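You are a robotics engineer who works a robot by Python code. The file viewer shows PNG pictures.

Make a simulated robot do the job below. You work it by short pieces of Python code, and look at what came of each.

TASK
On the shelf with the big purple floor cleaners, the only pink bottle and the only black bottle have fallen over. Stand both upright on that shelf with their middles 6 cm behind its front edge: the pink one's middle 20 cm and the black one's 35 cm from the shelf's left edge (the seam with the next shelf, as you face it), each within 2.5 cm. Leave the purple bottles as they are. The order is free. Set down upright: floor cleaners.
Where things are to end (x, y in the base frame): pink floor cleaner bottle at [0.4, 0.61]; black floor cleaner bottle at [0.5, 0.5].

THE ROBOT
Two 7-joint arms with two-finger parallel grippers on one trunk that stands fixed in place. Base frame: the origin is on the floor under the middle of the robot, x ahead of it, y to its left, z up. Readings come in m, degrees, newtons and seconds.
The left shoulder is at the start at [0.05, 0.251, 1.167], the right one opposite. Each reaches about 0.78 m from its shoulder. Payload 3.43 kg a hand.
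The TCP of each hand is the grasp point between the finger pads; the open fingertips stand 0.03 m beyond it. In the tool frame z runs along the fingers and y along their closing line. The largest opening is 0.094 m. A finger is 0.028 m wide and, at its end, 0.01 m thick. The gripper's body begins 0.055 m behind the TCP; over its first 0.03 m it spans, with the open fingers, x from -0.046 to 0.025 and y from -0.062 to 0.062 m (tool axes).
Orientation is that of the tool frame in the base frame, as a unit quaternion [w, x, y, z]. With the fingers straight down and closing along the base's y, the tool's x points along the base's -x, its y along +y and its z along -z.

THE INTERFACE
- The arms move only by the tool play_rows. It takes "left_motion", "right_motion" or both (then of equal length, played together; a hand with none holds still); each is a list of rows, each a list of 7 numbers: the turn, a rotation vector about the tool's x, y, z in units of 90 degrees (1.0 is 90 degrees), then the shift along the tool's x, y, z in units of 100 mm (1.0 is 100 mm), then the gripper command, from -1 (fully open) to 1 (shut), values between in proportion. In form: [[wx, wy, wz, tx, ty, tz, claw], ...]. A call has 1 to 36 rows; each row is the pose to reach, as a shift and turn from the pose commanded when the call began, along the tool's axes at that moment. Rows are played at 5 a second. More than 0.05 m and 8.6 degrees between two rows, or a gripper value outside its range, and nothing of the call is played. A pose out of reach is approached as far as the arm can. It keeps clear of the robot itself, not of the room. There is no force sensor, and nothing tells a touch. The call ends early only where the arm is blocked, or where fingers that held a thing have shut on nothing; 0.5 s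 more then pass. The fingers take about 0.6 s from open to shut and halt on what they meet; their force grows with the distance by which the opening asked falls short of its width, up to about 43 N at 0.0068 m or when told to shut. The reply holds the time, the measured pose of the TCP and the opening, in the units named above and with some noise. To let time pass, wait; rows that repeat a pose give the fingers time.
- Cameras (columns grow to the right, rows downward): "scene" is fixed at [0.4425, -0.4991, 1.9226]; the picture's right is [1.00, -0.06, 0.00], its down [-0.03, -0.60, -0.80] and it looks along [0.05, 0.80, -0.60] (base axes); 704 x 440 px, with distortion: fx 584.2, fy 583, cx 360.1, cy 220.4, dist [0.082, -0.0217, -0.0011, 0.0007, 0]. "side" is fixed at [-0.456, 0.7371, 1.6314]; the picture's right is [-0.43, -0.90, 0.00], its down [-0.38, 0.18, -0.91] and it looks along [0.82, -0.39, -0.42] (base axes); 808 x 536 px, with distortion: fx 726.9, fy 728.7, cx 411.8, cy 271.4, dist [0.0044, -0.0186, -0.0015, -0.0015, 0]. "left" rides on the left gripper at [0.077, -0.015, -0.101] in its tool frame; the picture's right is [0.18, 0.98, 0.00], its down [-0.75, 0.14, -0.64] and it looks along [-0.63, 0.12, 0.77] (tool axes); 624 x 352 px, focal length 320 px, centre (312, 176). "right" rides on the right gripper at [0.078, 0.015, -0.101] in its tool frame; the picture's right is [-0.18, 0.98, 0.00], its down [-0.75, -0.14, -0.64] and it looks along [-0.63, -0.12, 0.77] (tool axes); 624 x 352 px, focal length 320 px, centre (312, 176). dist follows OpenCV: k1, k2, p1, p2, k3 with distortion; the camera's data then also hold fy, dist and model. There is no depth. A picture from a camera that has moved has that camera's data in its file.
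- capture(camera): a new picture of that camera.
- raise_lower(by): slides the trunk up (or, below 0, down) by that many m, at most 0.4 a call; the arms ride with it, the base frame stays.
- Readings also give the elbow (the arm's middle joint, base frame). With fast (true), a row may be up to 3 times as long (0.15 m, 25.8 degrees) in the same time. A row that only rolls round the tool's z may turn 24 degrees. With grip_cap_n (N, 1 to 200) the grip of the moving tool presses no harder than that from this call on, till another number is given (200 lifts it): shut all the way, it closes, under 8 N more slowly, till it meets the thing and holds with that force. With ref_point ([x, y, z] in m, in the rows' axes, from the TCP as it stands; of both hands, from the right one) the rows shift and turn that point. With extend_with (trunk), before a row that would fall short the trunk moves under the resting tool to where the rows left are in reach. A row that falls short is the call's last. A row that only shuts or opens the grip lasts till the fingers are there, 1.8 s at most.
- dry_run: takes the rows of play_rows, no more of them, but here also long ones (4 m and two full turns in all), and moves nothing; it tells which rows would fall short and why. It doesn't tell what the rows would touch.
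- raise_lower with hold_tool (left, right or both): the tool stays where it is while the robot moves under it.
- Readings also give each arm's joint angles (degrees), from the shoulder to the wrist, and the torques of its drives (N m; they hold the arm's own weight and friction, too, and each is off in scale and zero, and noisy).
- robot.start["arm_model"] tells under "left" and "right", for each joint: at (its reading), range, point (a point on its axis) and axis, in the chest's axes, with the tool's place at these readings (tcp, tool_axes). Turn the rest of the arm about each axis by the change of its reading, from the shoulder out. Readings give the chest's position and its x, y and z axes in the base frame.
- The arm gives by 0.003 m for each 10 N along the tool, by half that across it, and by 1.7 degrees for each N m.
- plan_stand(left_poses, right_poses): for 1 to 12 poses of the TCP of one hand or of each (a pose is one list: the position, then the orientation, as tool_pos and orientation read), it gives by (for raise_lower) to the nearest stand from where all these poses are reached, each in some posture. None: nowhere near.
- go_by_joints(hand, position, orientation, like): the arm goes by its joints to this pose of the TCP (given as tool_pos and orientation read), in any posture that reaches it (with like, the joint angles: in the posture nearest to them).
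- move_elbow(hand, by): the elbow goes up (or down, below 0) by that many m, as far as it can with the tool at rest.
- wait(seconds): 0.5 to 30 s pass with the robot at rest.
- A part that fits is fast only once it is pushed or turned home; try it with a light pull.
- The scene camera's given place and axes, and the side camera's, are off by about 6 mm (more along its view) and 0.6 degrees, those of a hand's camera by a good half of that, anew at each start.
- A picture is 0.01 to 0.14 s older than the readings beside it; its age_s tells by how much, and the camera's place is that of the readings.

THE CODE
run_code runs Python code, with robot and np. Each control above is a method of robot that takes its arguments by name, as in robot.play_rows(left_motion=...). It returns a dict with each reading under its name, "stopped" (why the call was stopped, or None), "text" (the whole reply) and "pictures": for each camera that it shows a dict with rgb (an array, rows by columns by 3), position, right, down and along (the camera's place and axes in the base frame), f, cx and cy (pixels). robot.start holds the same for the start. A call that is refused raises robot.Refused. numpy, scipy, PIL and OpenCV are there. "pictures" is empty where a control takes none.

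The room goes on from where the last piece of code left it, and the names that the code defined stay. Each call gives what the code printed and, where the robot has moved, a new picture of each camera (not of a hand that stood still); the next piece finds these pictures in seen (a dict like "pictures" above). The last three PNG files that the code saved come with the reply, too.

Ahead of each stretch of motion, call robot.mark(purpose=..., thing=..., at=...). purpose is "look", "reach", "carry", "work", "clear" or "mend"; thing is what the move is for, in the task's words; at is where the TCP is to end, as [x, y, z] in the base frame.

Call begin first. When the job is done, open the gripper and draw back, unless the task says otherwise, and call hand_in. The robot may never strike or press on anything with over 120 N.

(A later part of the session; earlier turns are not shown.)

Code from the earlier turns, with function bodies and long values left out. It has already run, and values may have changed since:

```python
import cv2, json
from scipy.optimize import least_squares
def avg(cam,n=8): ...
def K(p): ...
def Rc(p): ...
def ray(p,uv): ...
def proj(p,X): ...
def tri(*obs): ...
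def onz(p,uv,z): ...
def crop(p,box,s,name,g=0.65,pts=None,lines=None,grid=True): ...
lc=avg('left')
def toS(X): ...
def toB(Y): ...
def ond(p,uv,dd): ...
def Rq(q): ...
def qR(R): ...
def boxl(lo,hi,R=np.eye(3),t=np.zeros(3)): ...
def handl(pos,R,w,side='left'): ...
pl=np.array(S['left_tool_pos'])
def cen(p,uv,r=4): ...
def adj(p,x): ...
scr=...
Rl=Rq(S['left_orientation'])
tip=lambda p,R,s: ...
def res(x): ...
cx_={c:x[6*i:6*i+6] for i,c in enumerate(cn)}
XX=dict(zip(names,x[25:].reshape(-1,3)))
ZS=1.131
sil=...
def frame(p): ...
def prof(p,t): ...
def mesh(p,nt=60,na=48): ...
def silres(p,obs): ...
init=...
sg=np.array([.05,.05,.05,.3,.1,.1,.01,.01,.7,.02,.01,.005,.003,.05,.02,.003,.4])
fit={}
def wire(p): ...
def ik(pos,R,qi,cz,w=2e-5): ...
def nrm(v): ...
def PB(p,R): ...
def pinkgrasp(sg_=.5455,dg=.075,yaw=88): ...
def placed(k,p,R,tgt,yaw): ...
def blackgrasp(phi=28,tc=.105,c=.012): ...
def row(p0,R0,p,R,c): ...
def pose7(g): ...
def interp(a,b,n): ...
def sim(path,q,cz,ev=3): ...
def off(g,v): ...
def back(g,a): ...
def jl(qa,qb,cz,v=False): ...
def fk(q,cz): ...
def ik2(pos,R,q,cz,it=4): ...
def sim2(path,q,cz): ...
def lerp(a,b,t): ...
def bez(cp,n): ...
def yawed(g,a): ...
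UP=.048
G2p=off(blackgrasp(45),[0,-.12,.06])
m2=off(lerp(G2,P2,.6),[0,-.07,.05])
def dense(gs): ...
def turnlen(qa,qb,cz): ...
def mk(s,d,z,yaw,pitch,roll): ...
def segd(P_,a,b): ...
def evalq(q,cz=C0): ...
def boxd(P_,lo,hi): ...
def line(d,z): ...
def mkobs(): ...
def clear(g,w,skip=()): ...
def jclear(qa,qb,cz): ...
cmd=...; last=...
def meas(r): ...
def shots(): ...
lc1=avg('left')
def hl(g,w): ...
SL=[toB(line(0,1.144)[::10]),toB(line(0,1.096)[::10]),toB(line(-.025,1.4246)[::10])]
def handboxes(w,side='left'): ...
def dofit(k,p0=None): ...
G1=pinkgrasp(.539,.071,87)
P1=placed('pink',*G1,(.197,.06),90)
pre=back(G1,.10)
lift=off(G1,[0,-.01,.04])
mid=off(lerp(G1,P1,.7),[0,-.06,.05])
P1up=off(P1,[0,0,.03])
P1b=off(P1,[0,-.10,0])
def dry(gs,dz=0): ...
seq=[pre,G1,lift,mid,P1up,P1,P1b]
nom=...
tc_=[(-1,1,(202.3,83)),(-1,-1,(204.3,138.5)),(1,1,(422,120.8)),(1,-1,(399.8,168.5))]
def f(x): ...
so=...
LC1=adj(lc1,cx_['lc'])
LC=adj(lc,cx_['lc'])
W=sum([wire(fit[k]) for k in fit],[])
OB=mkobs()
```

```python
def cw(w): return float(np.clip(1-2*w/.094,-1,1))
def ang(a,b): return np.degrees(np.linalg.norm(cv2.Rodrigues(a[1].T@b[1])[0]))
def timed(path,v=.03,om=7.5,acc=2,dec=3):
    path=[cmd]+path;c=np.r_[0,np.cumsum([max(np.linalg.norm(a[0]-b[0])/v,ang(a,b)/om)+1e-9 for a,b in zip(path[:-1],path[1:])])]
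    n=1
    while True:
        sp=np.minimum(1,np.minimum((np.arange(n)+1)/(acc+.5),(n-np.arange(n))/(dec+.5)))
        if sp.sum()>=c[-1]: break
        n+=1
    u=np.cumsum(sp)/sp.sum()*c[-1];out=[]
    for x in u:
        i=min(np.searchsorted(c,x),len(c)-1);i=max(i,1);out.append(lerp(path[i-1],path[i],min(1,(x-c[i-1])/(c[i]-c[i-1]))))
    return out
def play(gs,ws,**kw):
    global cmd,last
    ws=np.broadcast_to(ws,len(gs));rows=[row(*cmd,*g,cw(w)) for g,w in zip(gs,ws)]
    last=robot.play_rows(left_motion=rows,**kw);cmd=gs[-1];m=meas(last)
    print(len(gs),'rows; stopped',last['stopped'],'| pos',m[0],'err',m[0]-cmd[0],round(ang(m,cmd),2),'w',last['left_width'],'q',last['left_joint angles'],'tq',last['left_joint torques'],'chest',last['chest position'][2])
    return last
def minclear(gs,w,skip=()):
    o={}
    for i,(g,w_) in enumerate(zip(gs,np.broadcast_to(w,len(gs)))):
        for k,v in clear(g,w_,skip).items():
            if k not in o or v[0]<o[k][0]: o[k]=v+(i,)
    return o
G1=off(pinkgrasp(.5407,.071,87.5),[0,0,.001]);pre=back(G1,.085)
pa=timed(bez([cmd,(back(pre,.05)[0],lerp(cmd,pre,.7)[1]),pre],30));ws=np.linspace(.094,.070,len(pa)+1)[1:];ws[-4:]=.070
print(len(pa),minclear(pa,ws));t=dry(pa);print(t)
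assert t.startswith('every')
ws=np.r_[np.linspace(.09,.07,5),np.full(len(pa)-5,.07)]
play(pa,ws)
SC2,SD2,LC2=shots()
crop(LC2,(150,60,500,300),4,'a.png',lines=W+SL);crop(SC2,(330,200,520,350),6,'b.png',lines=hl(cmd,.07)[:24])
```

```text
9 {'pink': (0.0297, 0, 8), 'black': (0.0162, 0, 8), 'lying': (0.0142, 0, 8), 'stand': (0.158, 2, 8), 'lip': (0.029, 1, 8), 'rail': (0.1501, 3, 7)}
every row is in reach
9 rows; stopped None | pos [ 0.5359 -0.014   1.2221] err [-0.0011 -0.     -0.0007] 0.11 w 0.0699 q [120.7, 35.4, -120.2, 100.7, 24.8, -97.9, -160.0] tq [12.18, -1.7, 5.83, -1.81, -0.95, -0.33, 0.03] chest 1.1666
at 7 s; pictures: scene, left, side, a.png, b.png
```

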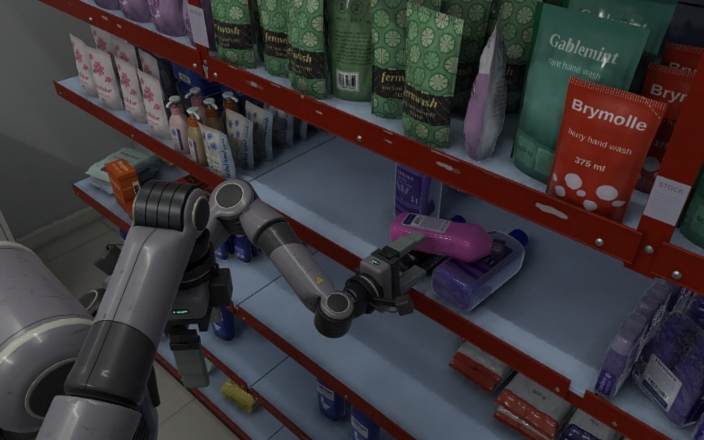

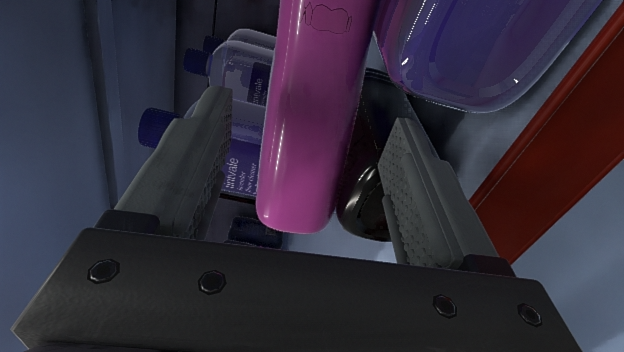

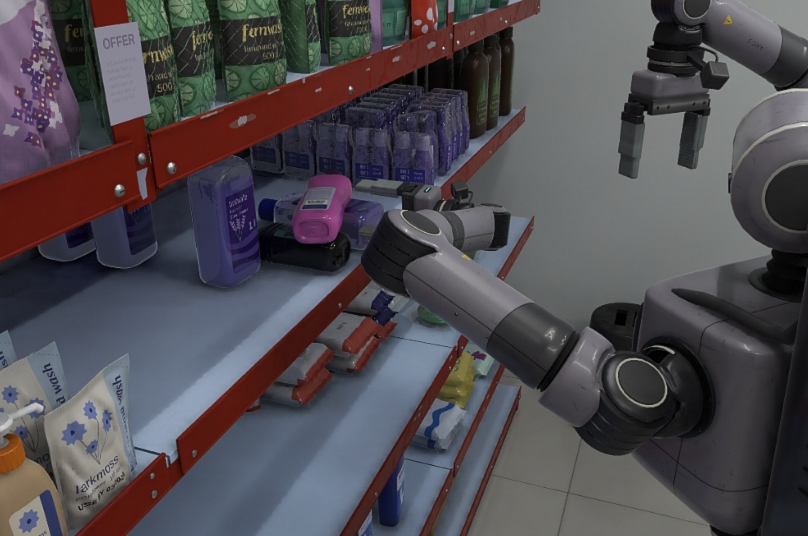

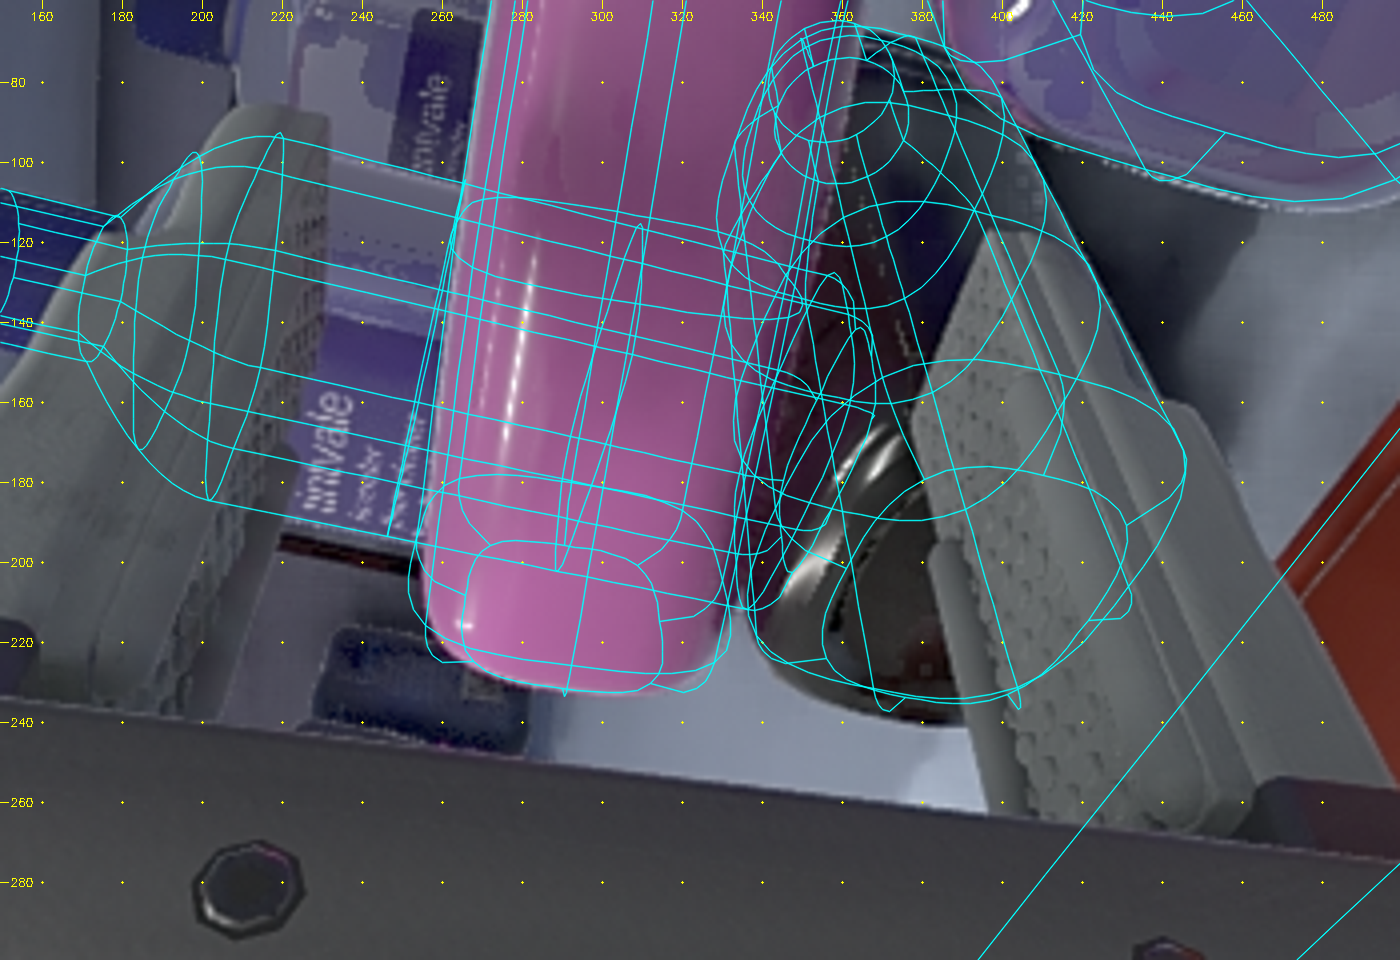

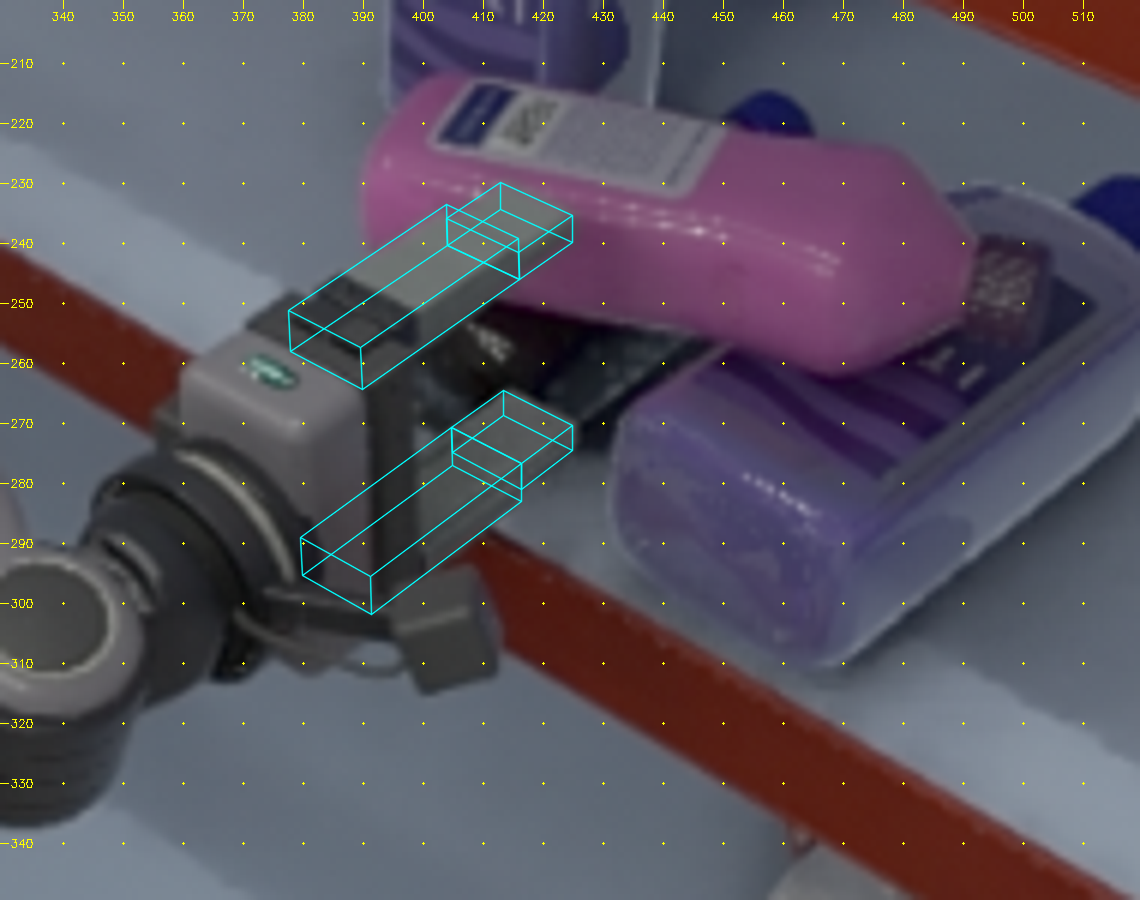

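```python
G1c=off(G1,[.0003,0,-.0003])
pa=timed([G1c],v=.02)
play(pa,.07)
if last['stopped'] is None and np.linalg.norm(meas(last)[0]-cmd[0])<.003:
    play([cmd],0,grip_cap_n=36)
SC3,SD3,LC3=shots()
crop(SC3,(360,180,540,320),7,'a.png');crop(SD3,(240,150,440,290),6,'b.png',lines=wire(fit['pink']))
```

```text
7 rows; stopped None | pos [0.5413 0.071  1.2233] err [ 0.0003 -0.      0.0009] 0.2 w 0.0699 q [117.9, 35.5, -122.9, 84.1, 22.6, -81.9, -162.3] tq [13.56, -2.33, 5.75, -2.03, -1.09, -0.13, 0.03] chest 1.1662
1 rows; stopped None | pos [0.5413 0.0708 1.2206] err [ 0.0003 -0.0002 -0.0018] 0.11 w 0.0566 q [117.8, 35.5, -122.9, 84.1, 22.7, -81.8, -162.4] tq [16.7, -2.29, 7.28, -3.28, -1.74, -0.23, -0.1] chest 1.1662
at 11 s; pictures: scene, left, side, a.png, b.png
```

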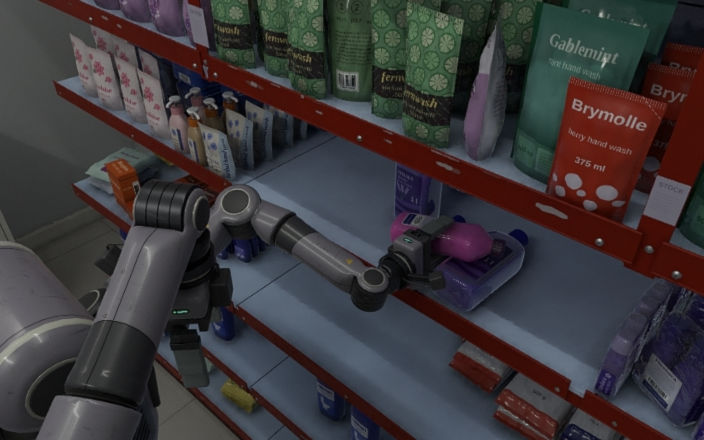

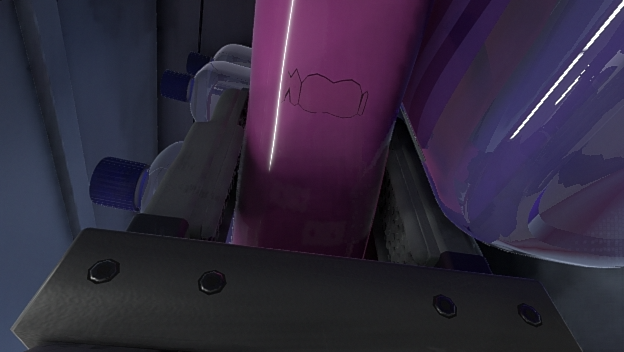

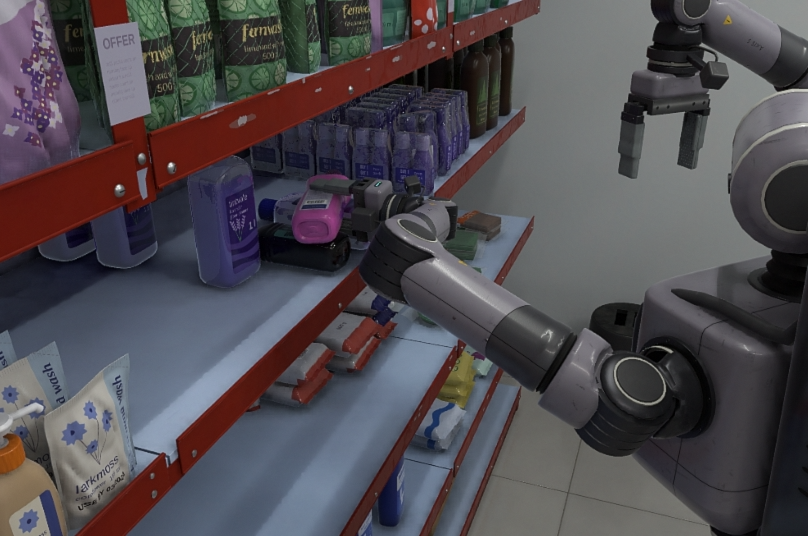

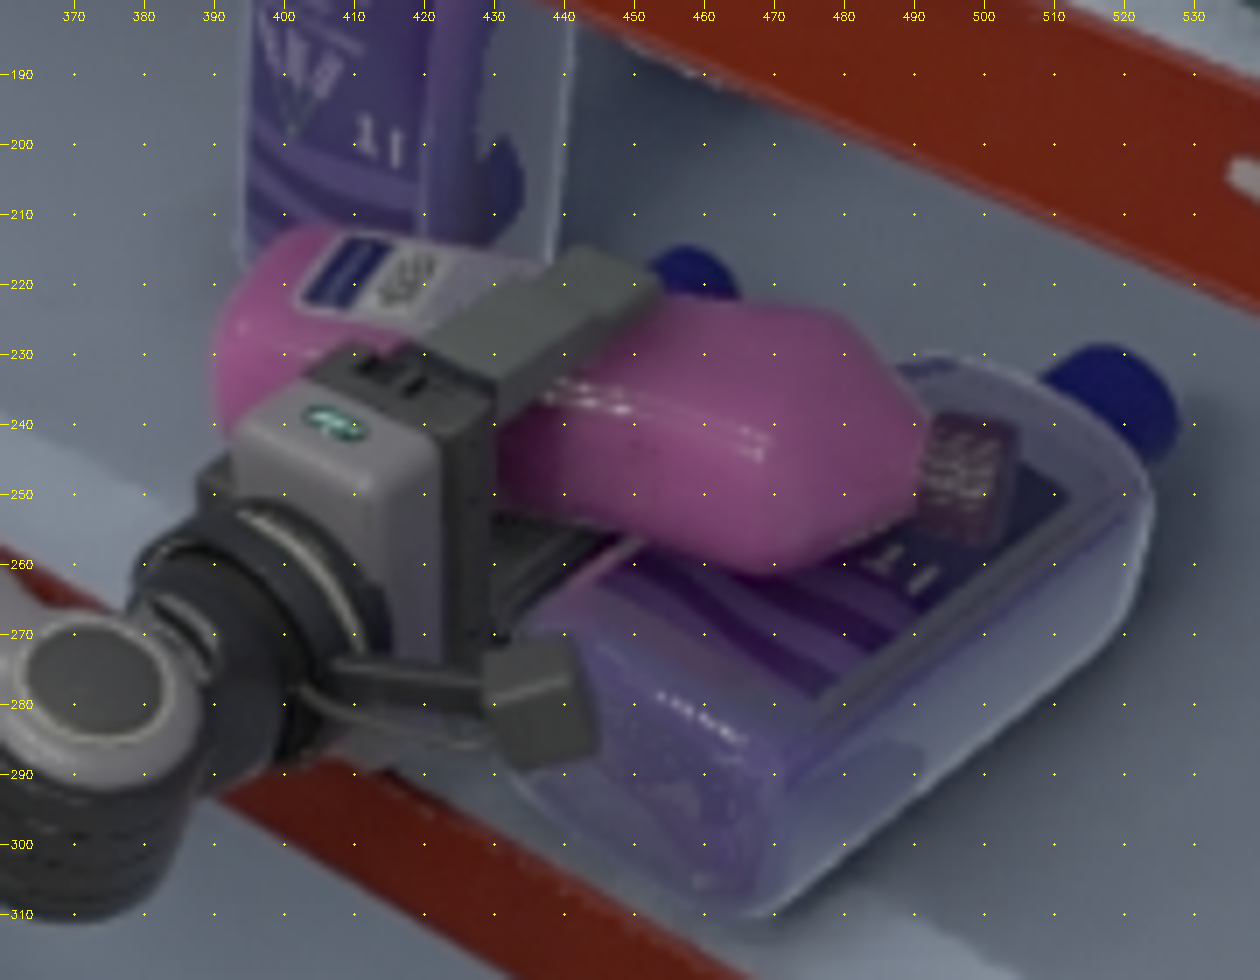

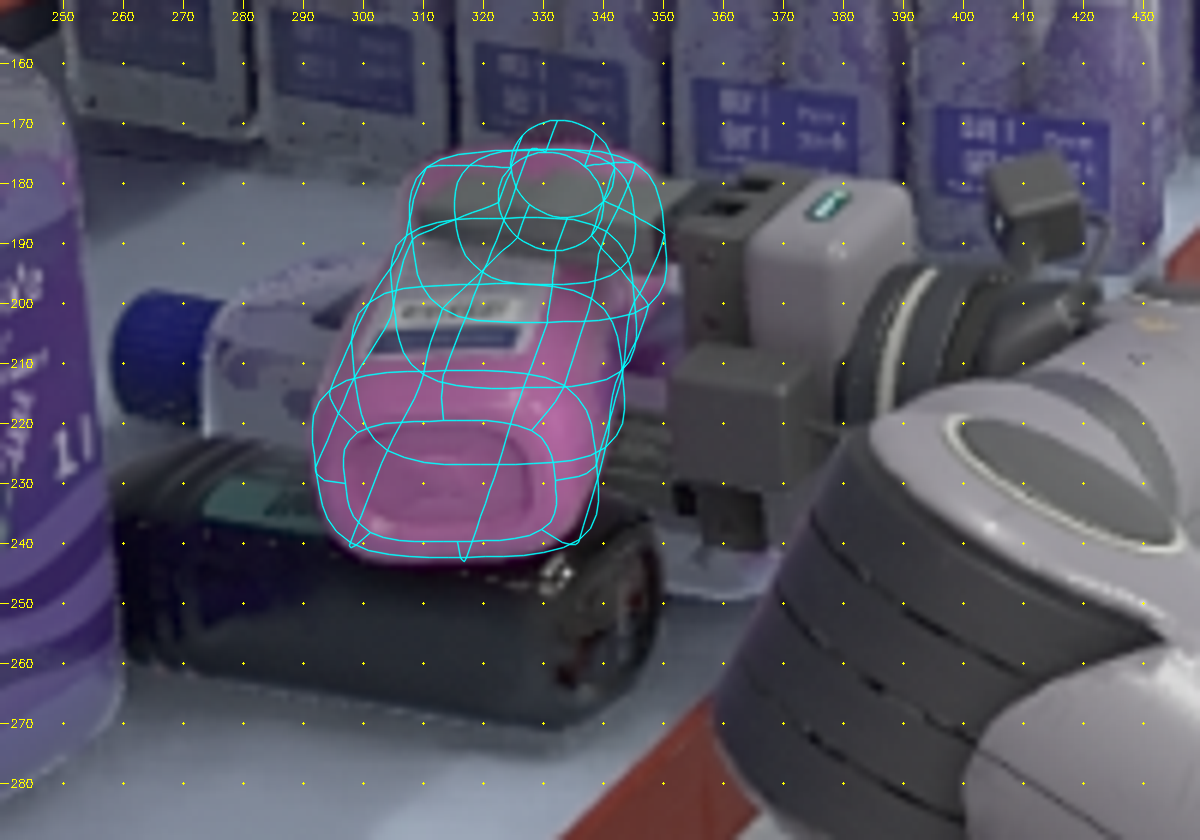

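```python
from scipy.spatial import cKDTree
GH=meas(last);GH=(GH[0],cmd[1])
def held(k,gh): return (mesh(fit[k],60,48).reshape(-1,3)-gh[0])@gh[1]
HP=held('pink',GH)
def loadclear(gs,H,skip):
    o={}
    for k,v in OB.items():
        if k in skip: continue
        t=cKDTree(v);d=[t.query(H@g[1].T+g[0])[0].min() for g in gs];o[k]=(round(float(min(d)),4),int(np.argmin(d)))
    o['z']=round(float(min((H@g[1].T+g[0])[:,2].min() for g in gs)-ZS),4);return o
P1=placed('pink',*GH,(.197,.06),90);print(P1)
L1=off(cmd,[0,0,UP]);P1up=off(P1,[0,0,.015])
cp=[L1,off(lerp(L1,P1,.3),[0,-.01,.018]),(P1[0]+[.03,-.005,.05],P1[1]),P1up]
c0=cmd;cmd=L1;pa=timed(bez(cp,40),v=.026,om=7);cmd=c0
print(len(pa),minclear(pa,.057,('pink',)),loadclear(pa,HP,('pink',)));print(dry(pa,UP))
```

```text
(array([0.1982, 0.0473, 1.2229]), array([[-0.    ,  1.    ,  0.    ],
       [-0.3388, -0.    ,  0.9409],
       [ 0.9409,  0.    ,  0.3388]]))
16 {'black': (0.0346, 4, 1), 'lying': (0.0353, 4, 0), 'stand': (0.0608, 2, 3), 'lip': (0.0263, 5, 15), 'rail': (0.0812, 7, 6)} {'black': (0.0469, 1), 'lying': (0.0513, 0), 'stand': (0.0382, 6), 'lip': (0.0211, 15), 'rail': (0.0428, 10), 'z': 0.015}
every row is in reach
at 11 s; pictures: scene, side
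```

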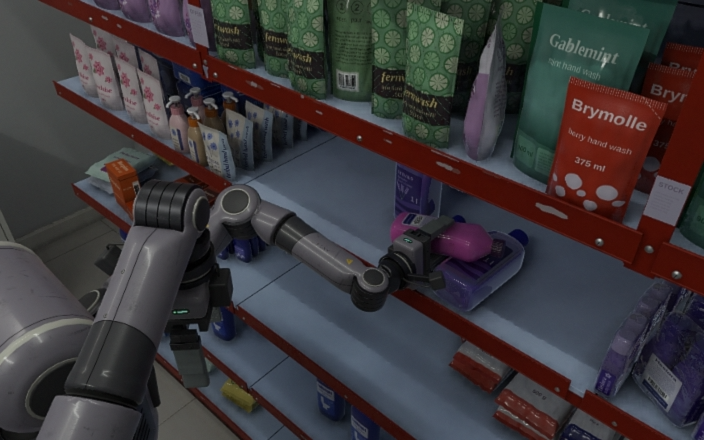

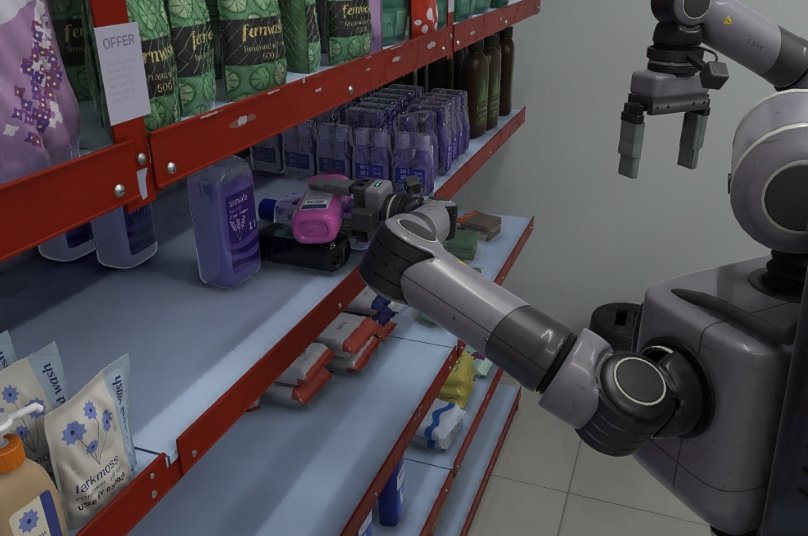

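```python
robot.mark(purpose='carry',thing='pink floor cleaner bottle',at=[float(v) for v in toB(P1[0])])
last=robot.raise_lower(by=UP);print(last['text']);cmd=off(cmd,[0,0,UP]);print(meas(last)[0]-cmd[0])
SC4,SD4,LC4=shots()
def heldwire(k,gh,g): return [toB((toS(l)-gh[0])@gh[1]@g[1].T+g[0]) for l in wire(fit[k])]
hw=heldwire('pink',GH,meas(last))
crop(SC4,(360,160,540,320),7,'a.png',lines=hw);crop(SD4,(220,120,420,290),6,'b.png',lines=hw)
```

```text
clock: 11.8
left_tool_pos: [0.6489, 0.372, 1.2688]
left_orientation: [-0.631, 0.66, -0.257, 0.316]
left_width: 0.0566
left_joint angles: [118.0, 35.5, -122.8, 84.1, 22.8, -81.8, -162.5]
left_joint torques: [17.47, -2.26, 7.27, -3.21, -2.03, -0.38, -0.07]
left_elbow: [0.2796, 0.4107, 1.323]
right_tool_pos: [0.2791, 0.0234, 1.414]
right_orientation: [-0.001, 0.001, 1.0, 0.001]
right_width: 0.094
right_joint angles: [147.9, -2.1, -87.2, 59.5, -36.0, 115.0, -103.7]
right_joint torques: [7.79, 4.78, 2.75, -3.89, 0.01, 0.09, -0.04]
right_elbow: [0.2066, -0.2216, 1.465]
trunk travel left (down, up): [-0.43, 0.001]
chest position: [0.0017, -0.0, 1.2142]
chest axes: [[1.0, 0.0, -0.0009], [0.0, 1.0, -0.0004], [0.0009, 0.0004, 1.0]]
[ 0.0004 -0.0009 -0.0016]
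at 12 s; pictures: scene, right, left, side, a.png, b.png
```

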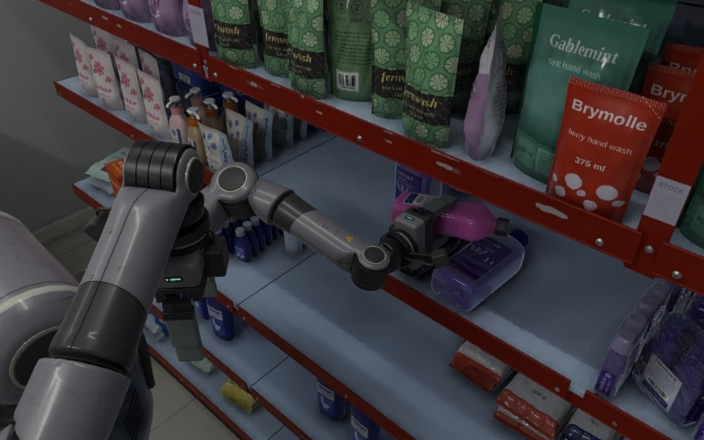

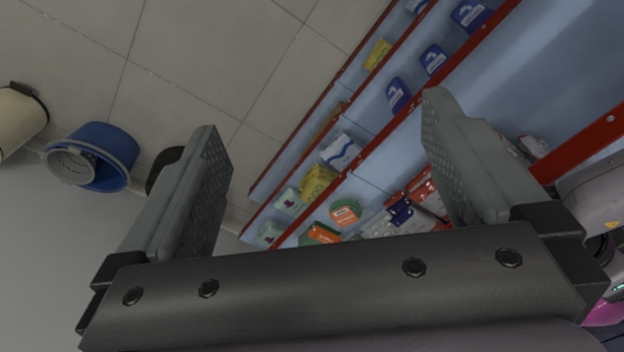

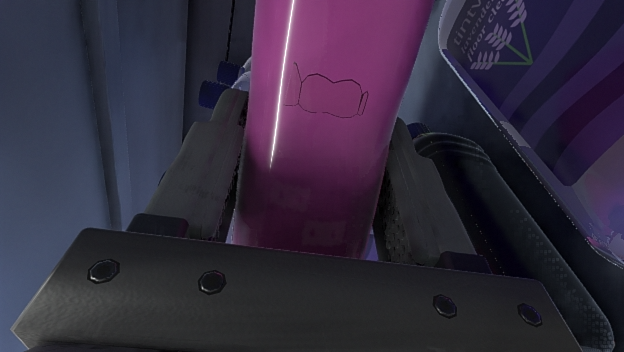

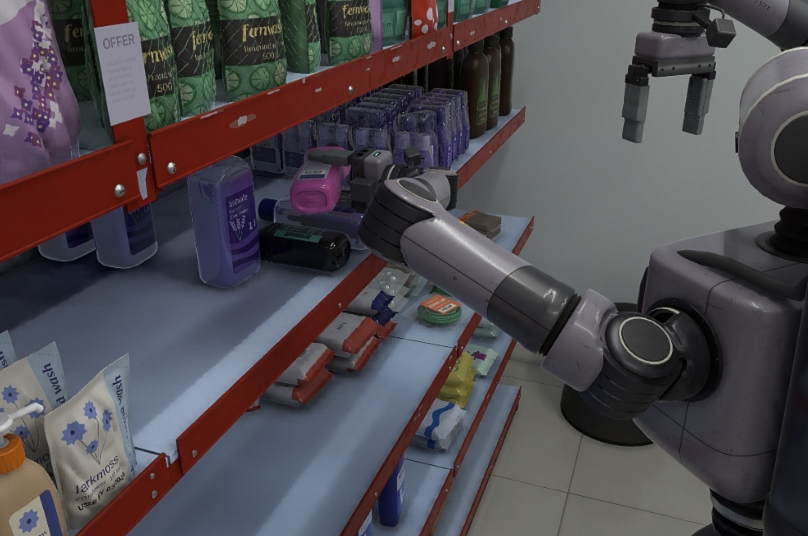

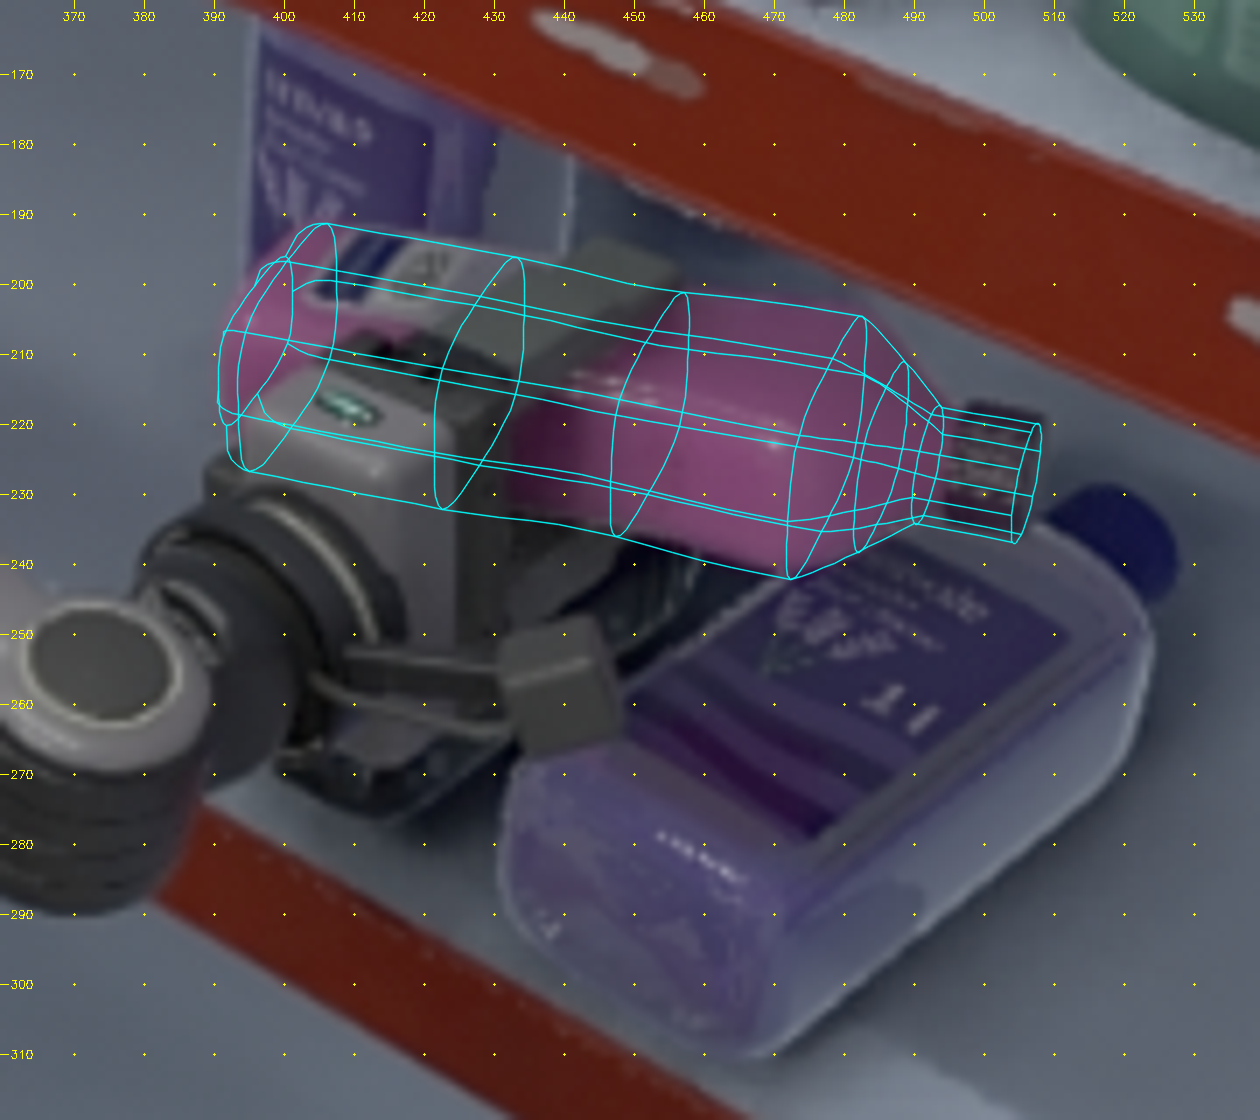

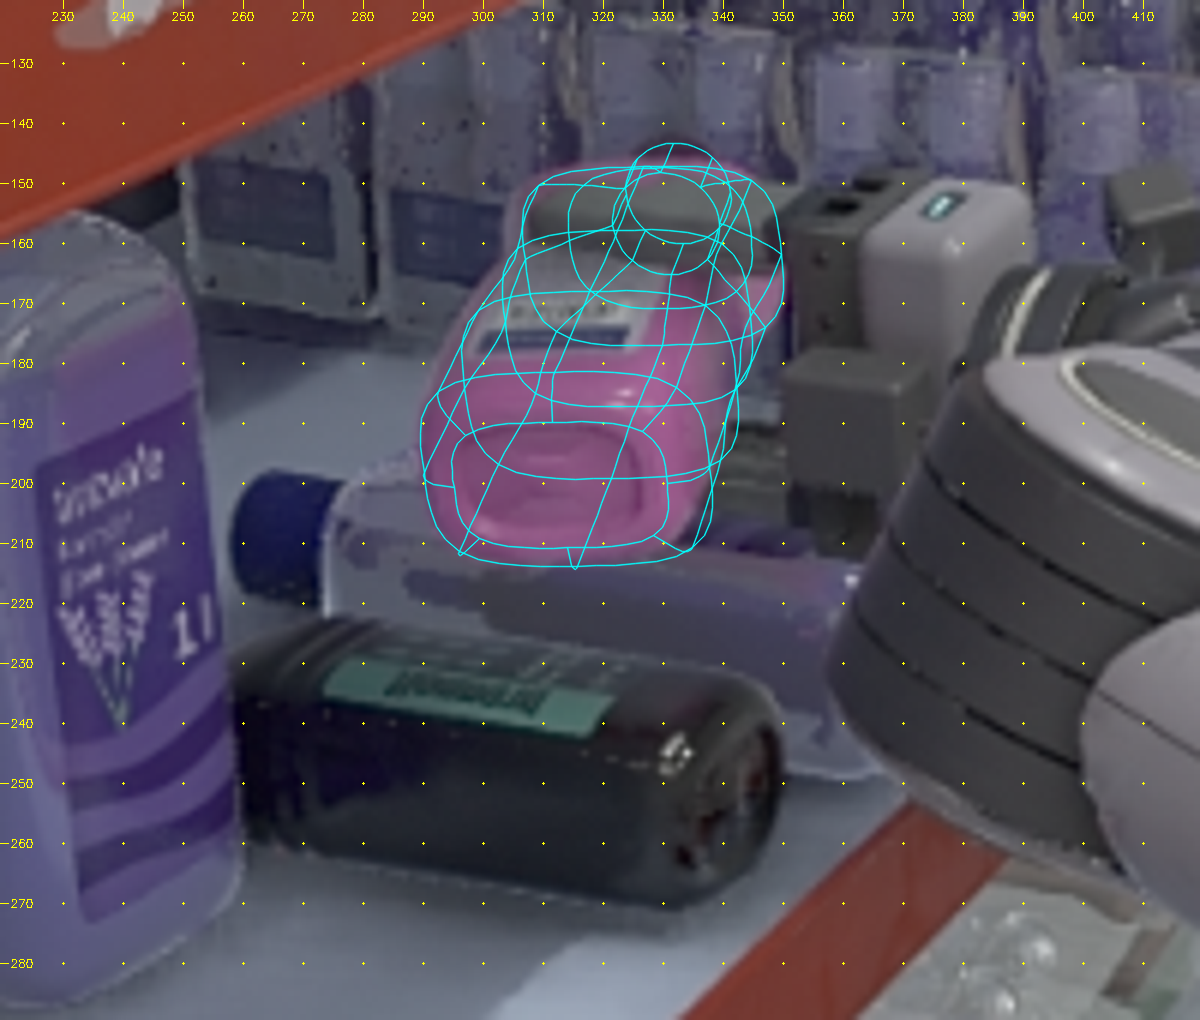

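```python
t=dry(pa);print(t);assert t.startswith('every')
play(pa,0)
SC5,SD5,LC5=shots()
hw=heldwire('pink',GH,meas(last))
crop(SC5,(240,100,380,260),7,'a.png',lines=hw);crop(SD5,(130,160,350,400),5,'b.png',lines=hw+SL);crop(SC5,(370,160,540,320),7,'c.png',lines=wire(fit['black']))
```

```text
every row is in reach
16 rows; stopped None | pos [0.1987 0.0466 1.2375] err [ 0.0005 -0.0008 -0.0004] 0.33 w 0.0566 q [120.9, 110.0, -122.2, 124.2, -30.4, -62.2, -83.3] tq [4.68, -7.7, 9.04, 1.77, -1.78, -0.29, 0.01] chest 1.2136
at 15 s; pictures: scene, left, side, a.png, b.png, c.png
```

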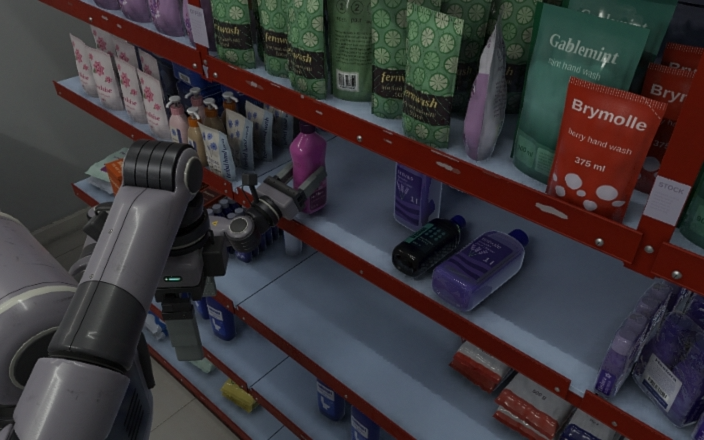

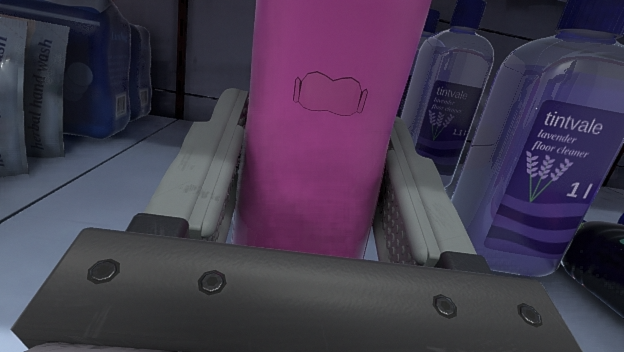

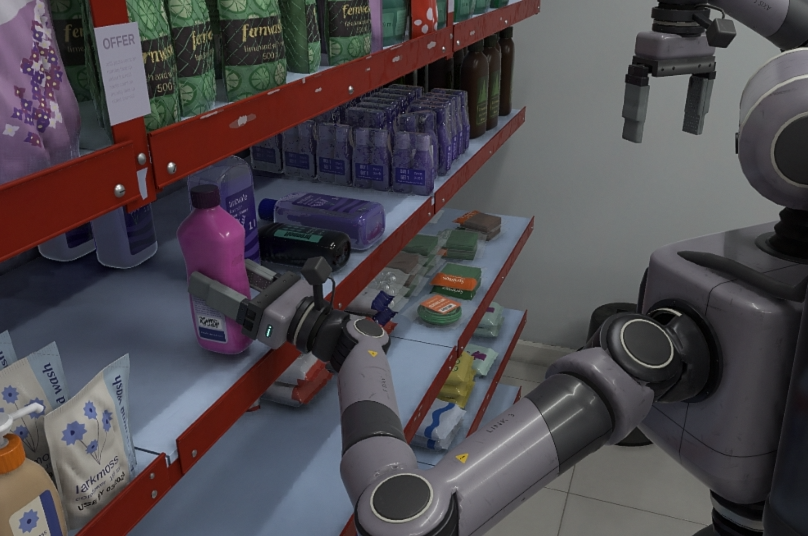

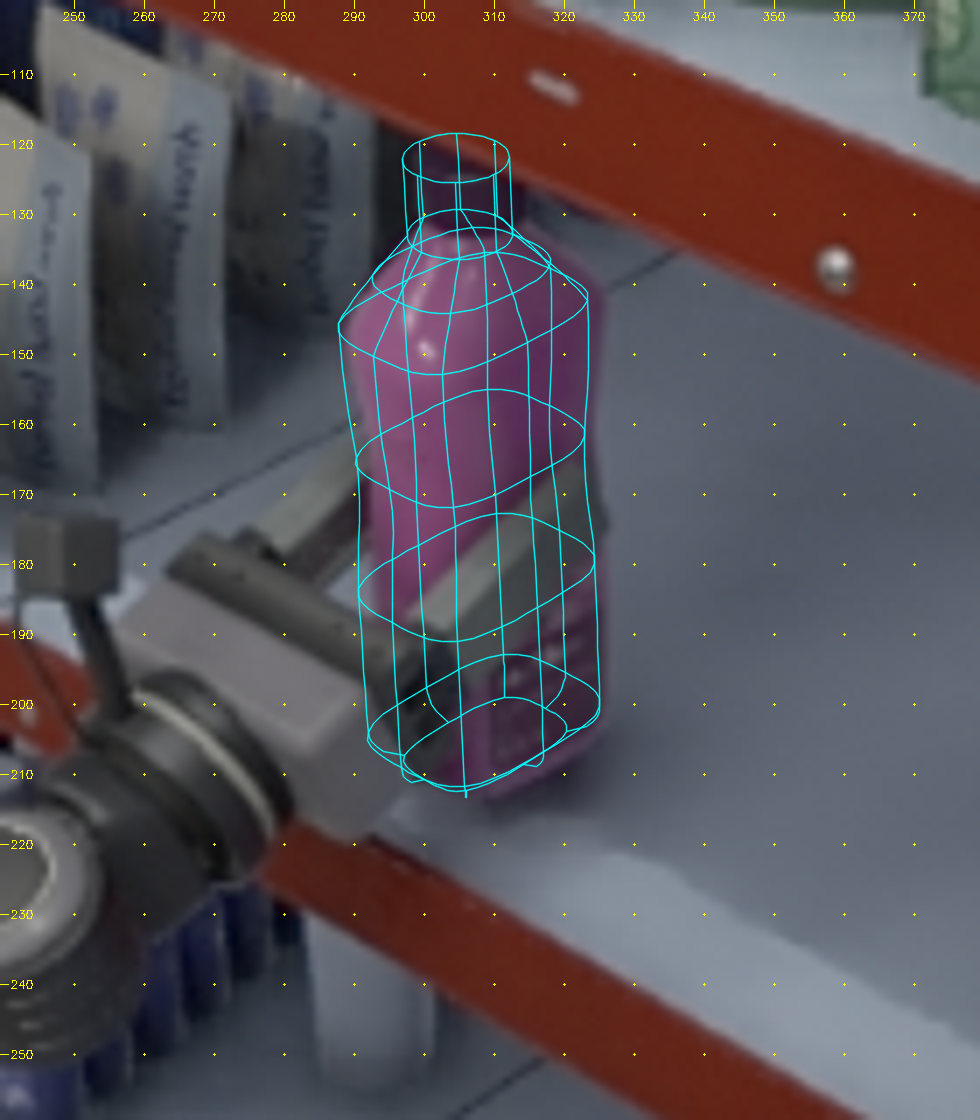

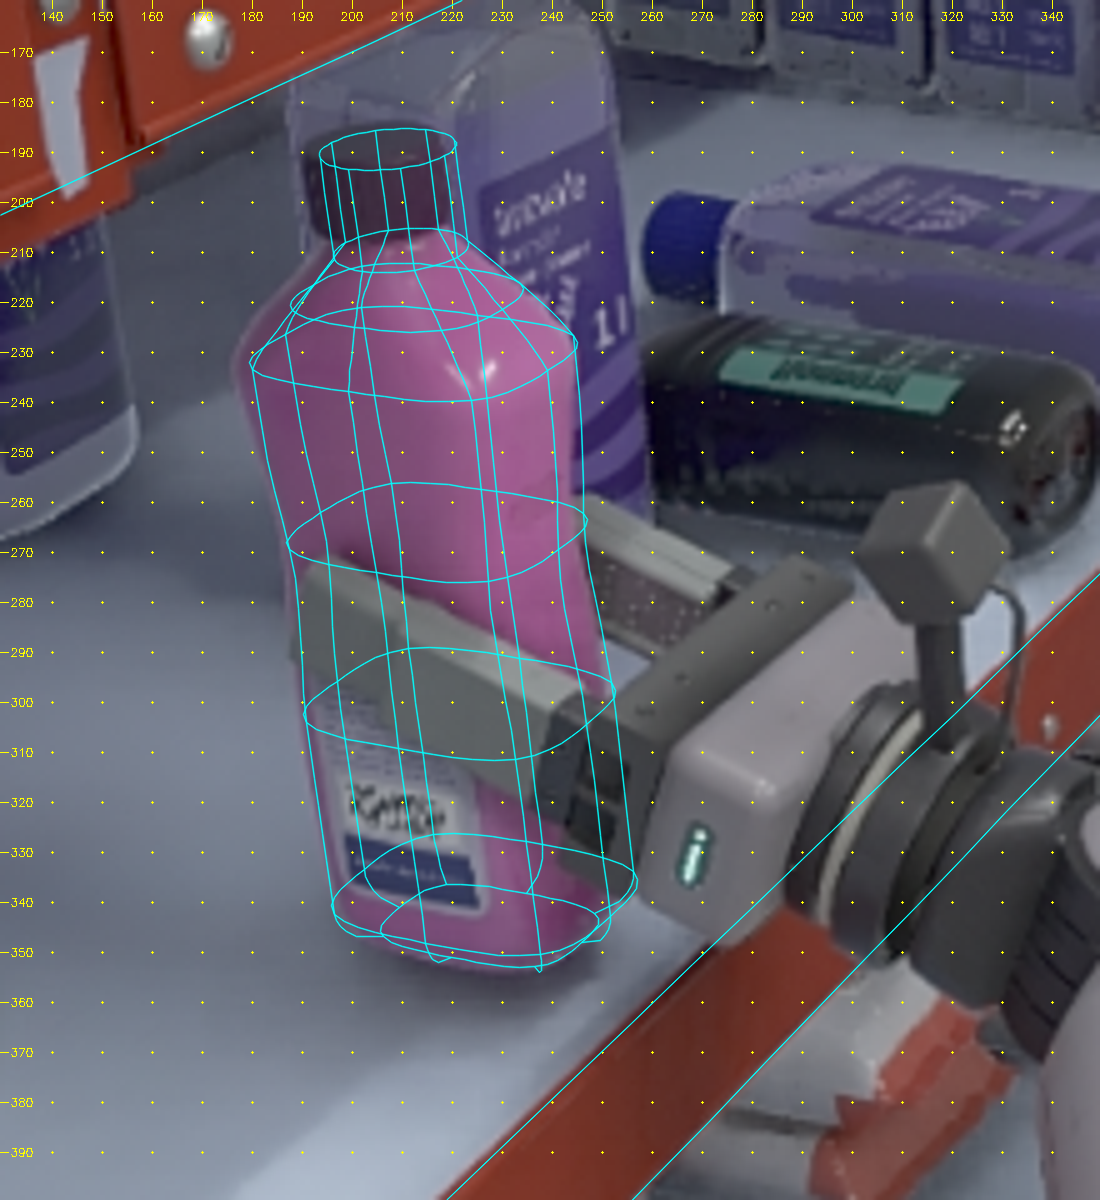

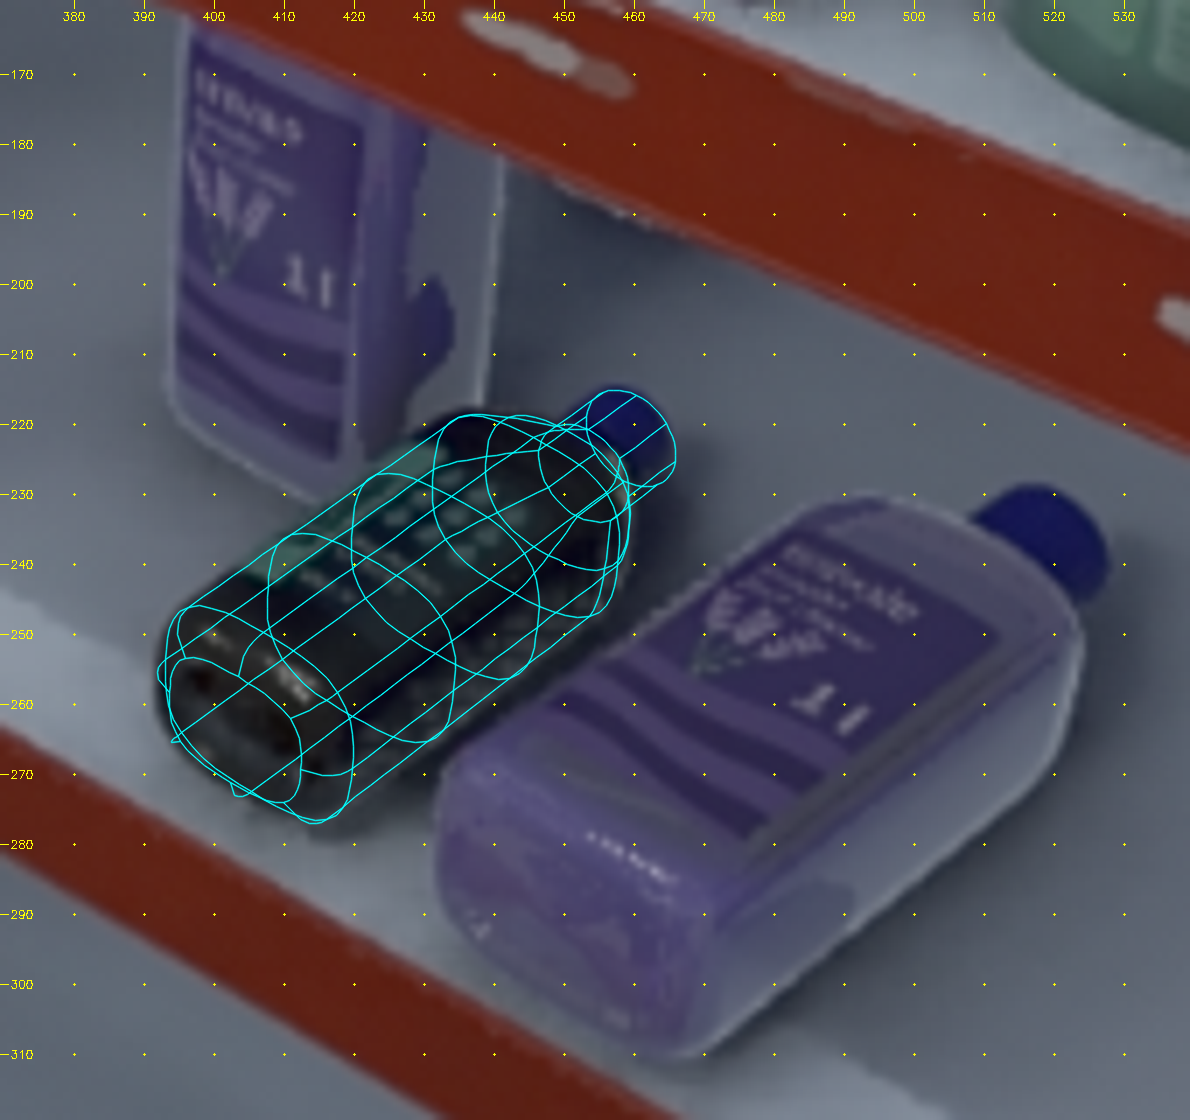

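```python
P1c=off(P1,[0,-.002,-.0005])
play(timed([P1c],v=.008,acc=1,dec=2),0)
SC6,SD6,LC6=shots()
crop(SD6,(150,280,330,390),7,'a.png');crop(LC5,(430,0,624,352),4,'b.png',lines=wire(fit['stand'])+wire(fit['black']));crop(LC4,(380,60,624,352),4,'c.png',g=.45,lines=wire(fit['black']))
```

```text
4 rows; stopped None | pos [0.1981 0.0447 1.2246] err [-0.0001 -0.0006  0.0022] 0.37 w 0.0566 q [120.0, 109.9, -124.4, 123.7, -33.8, -63.3, -80.0] tq [2.78, -6.71, 6.65, 1.05, -0.85, -0.26, 0.07] chest 1.2137
at 17 s; pictures: scene, left, side, a.png, b.png, c.png
```

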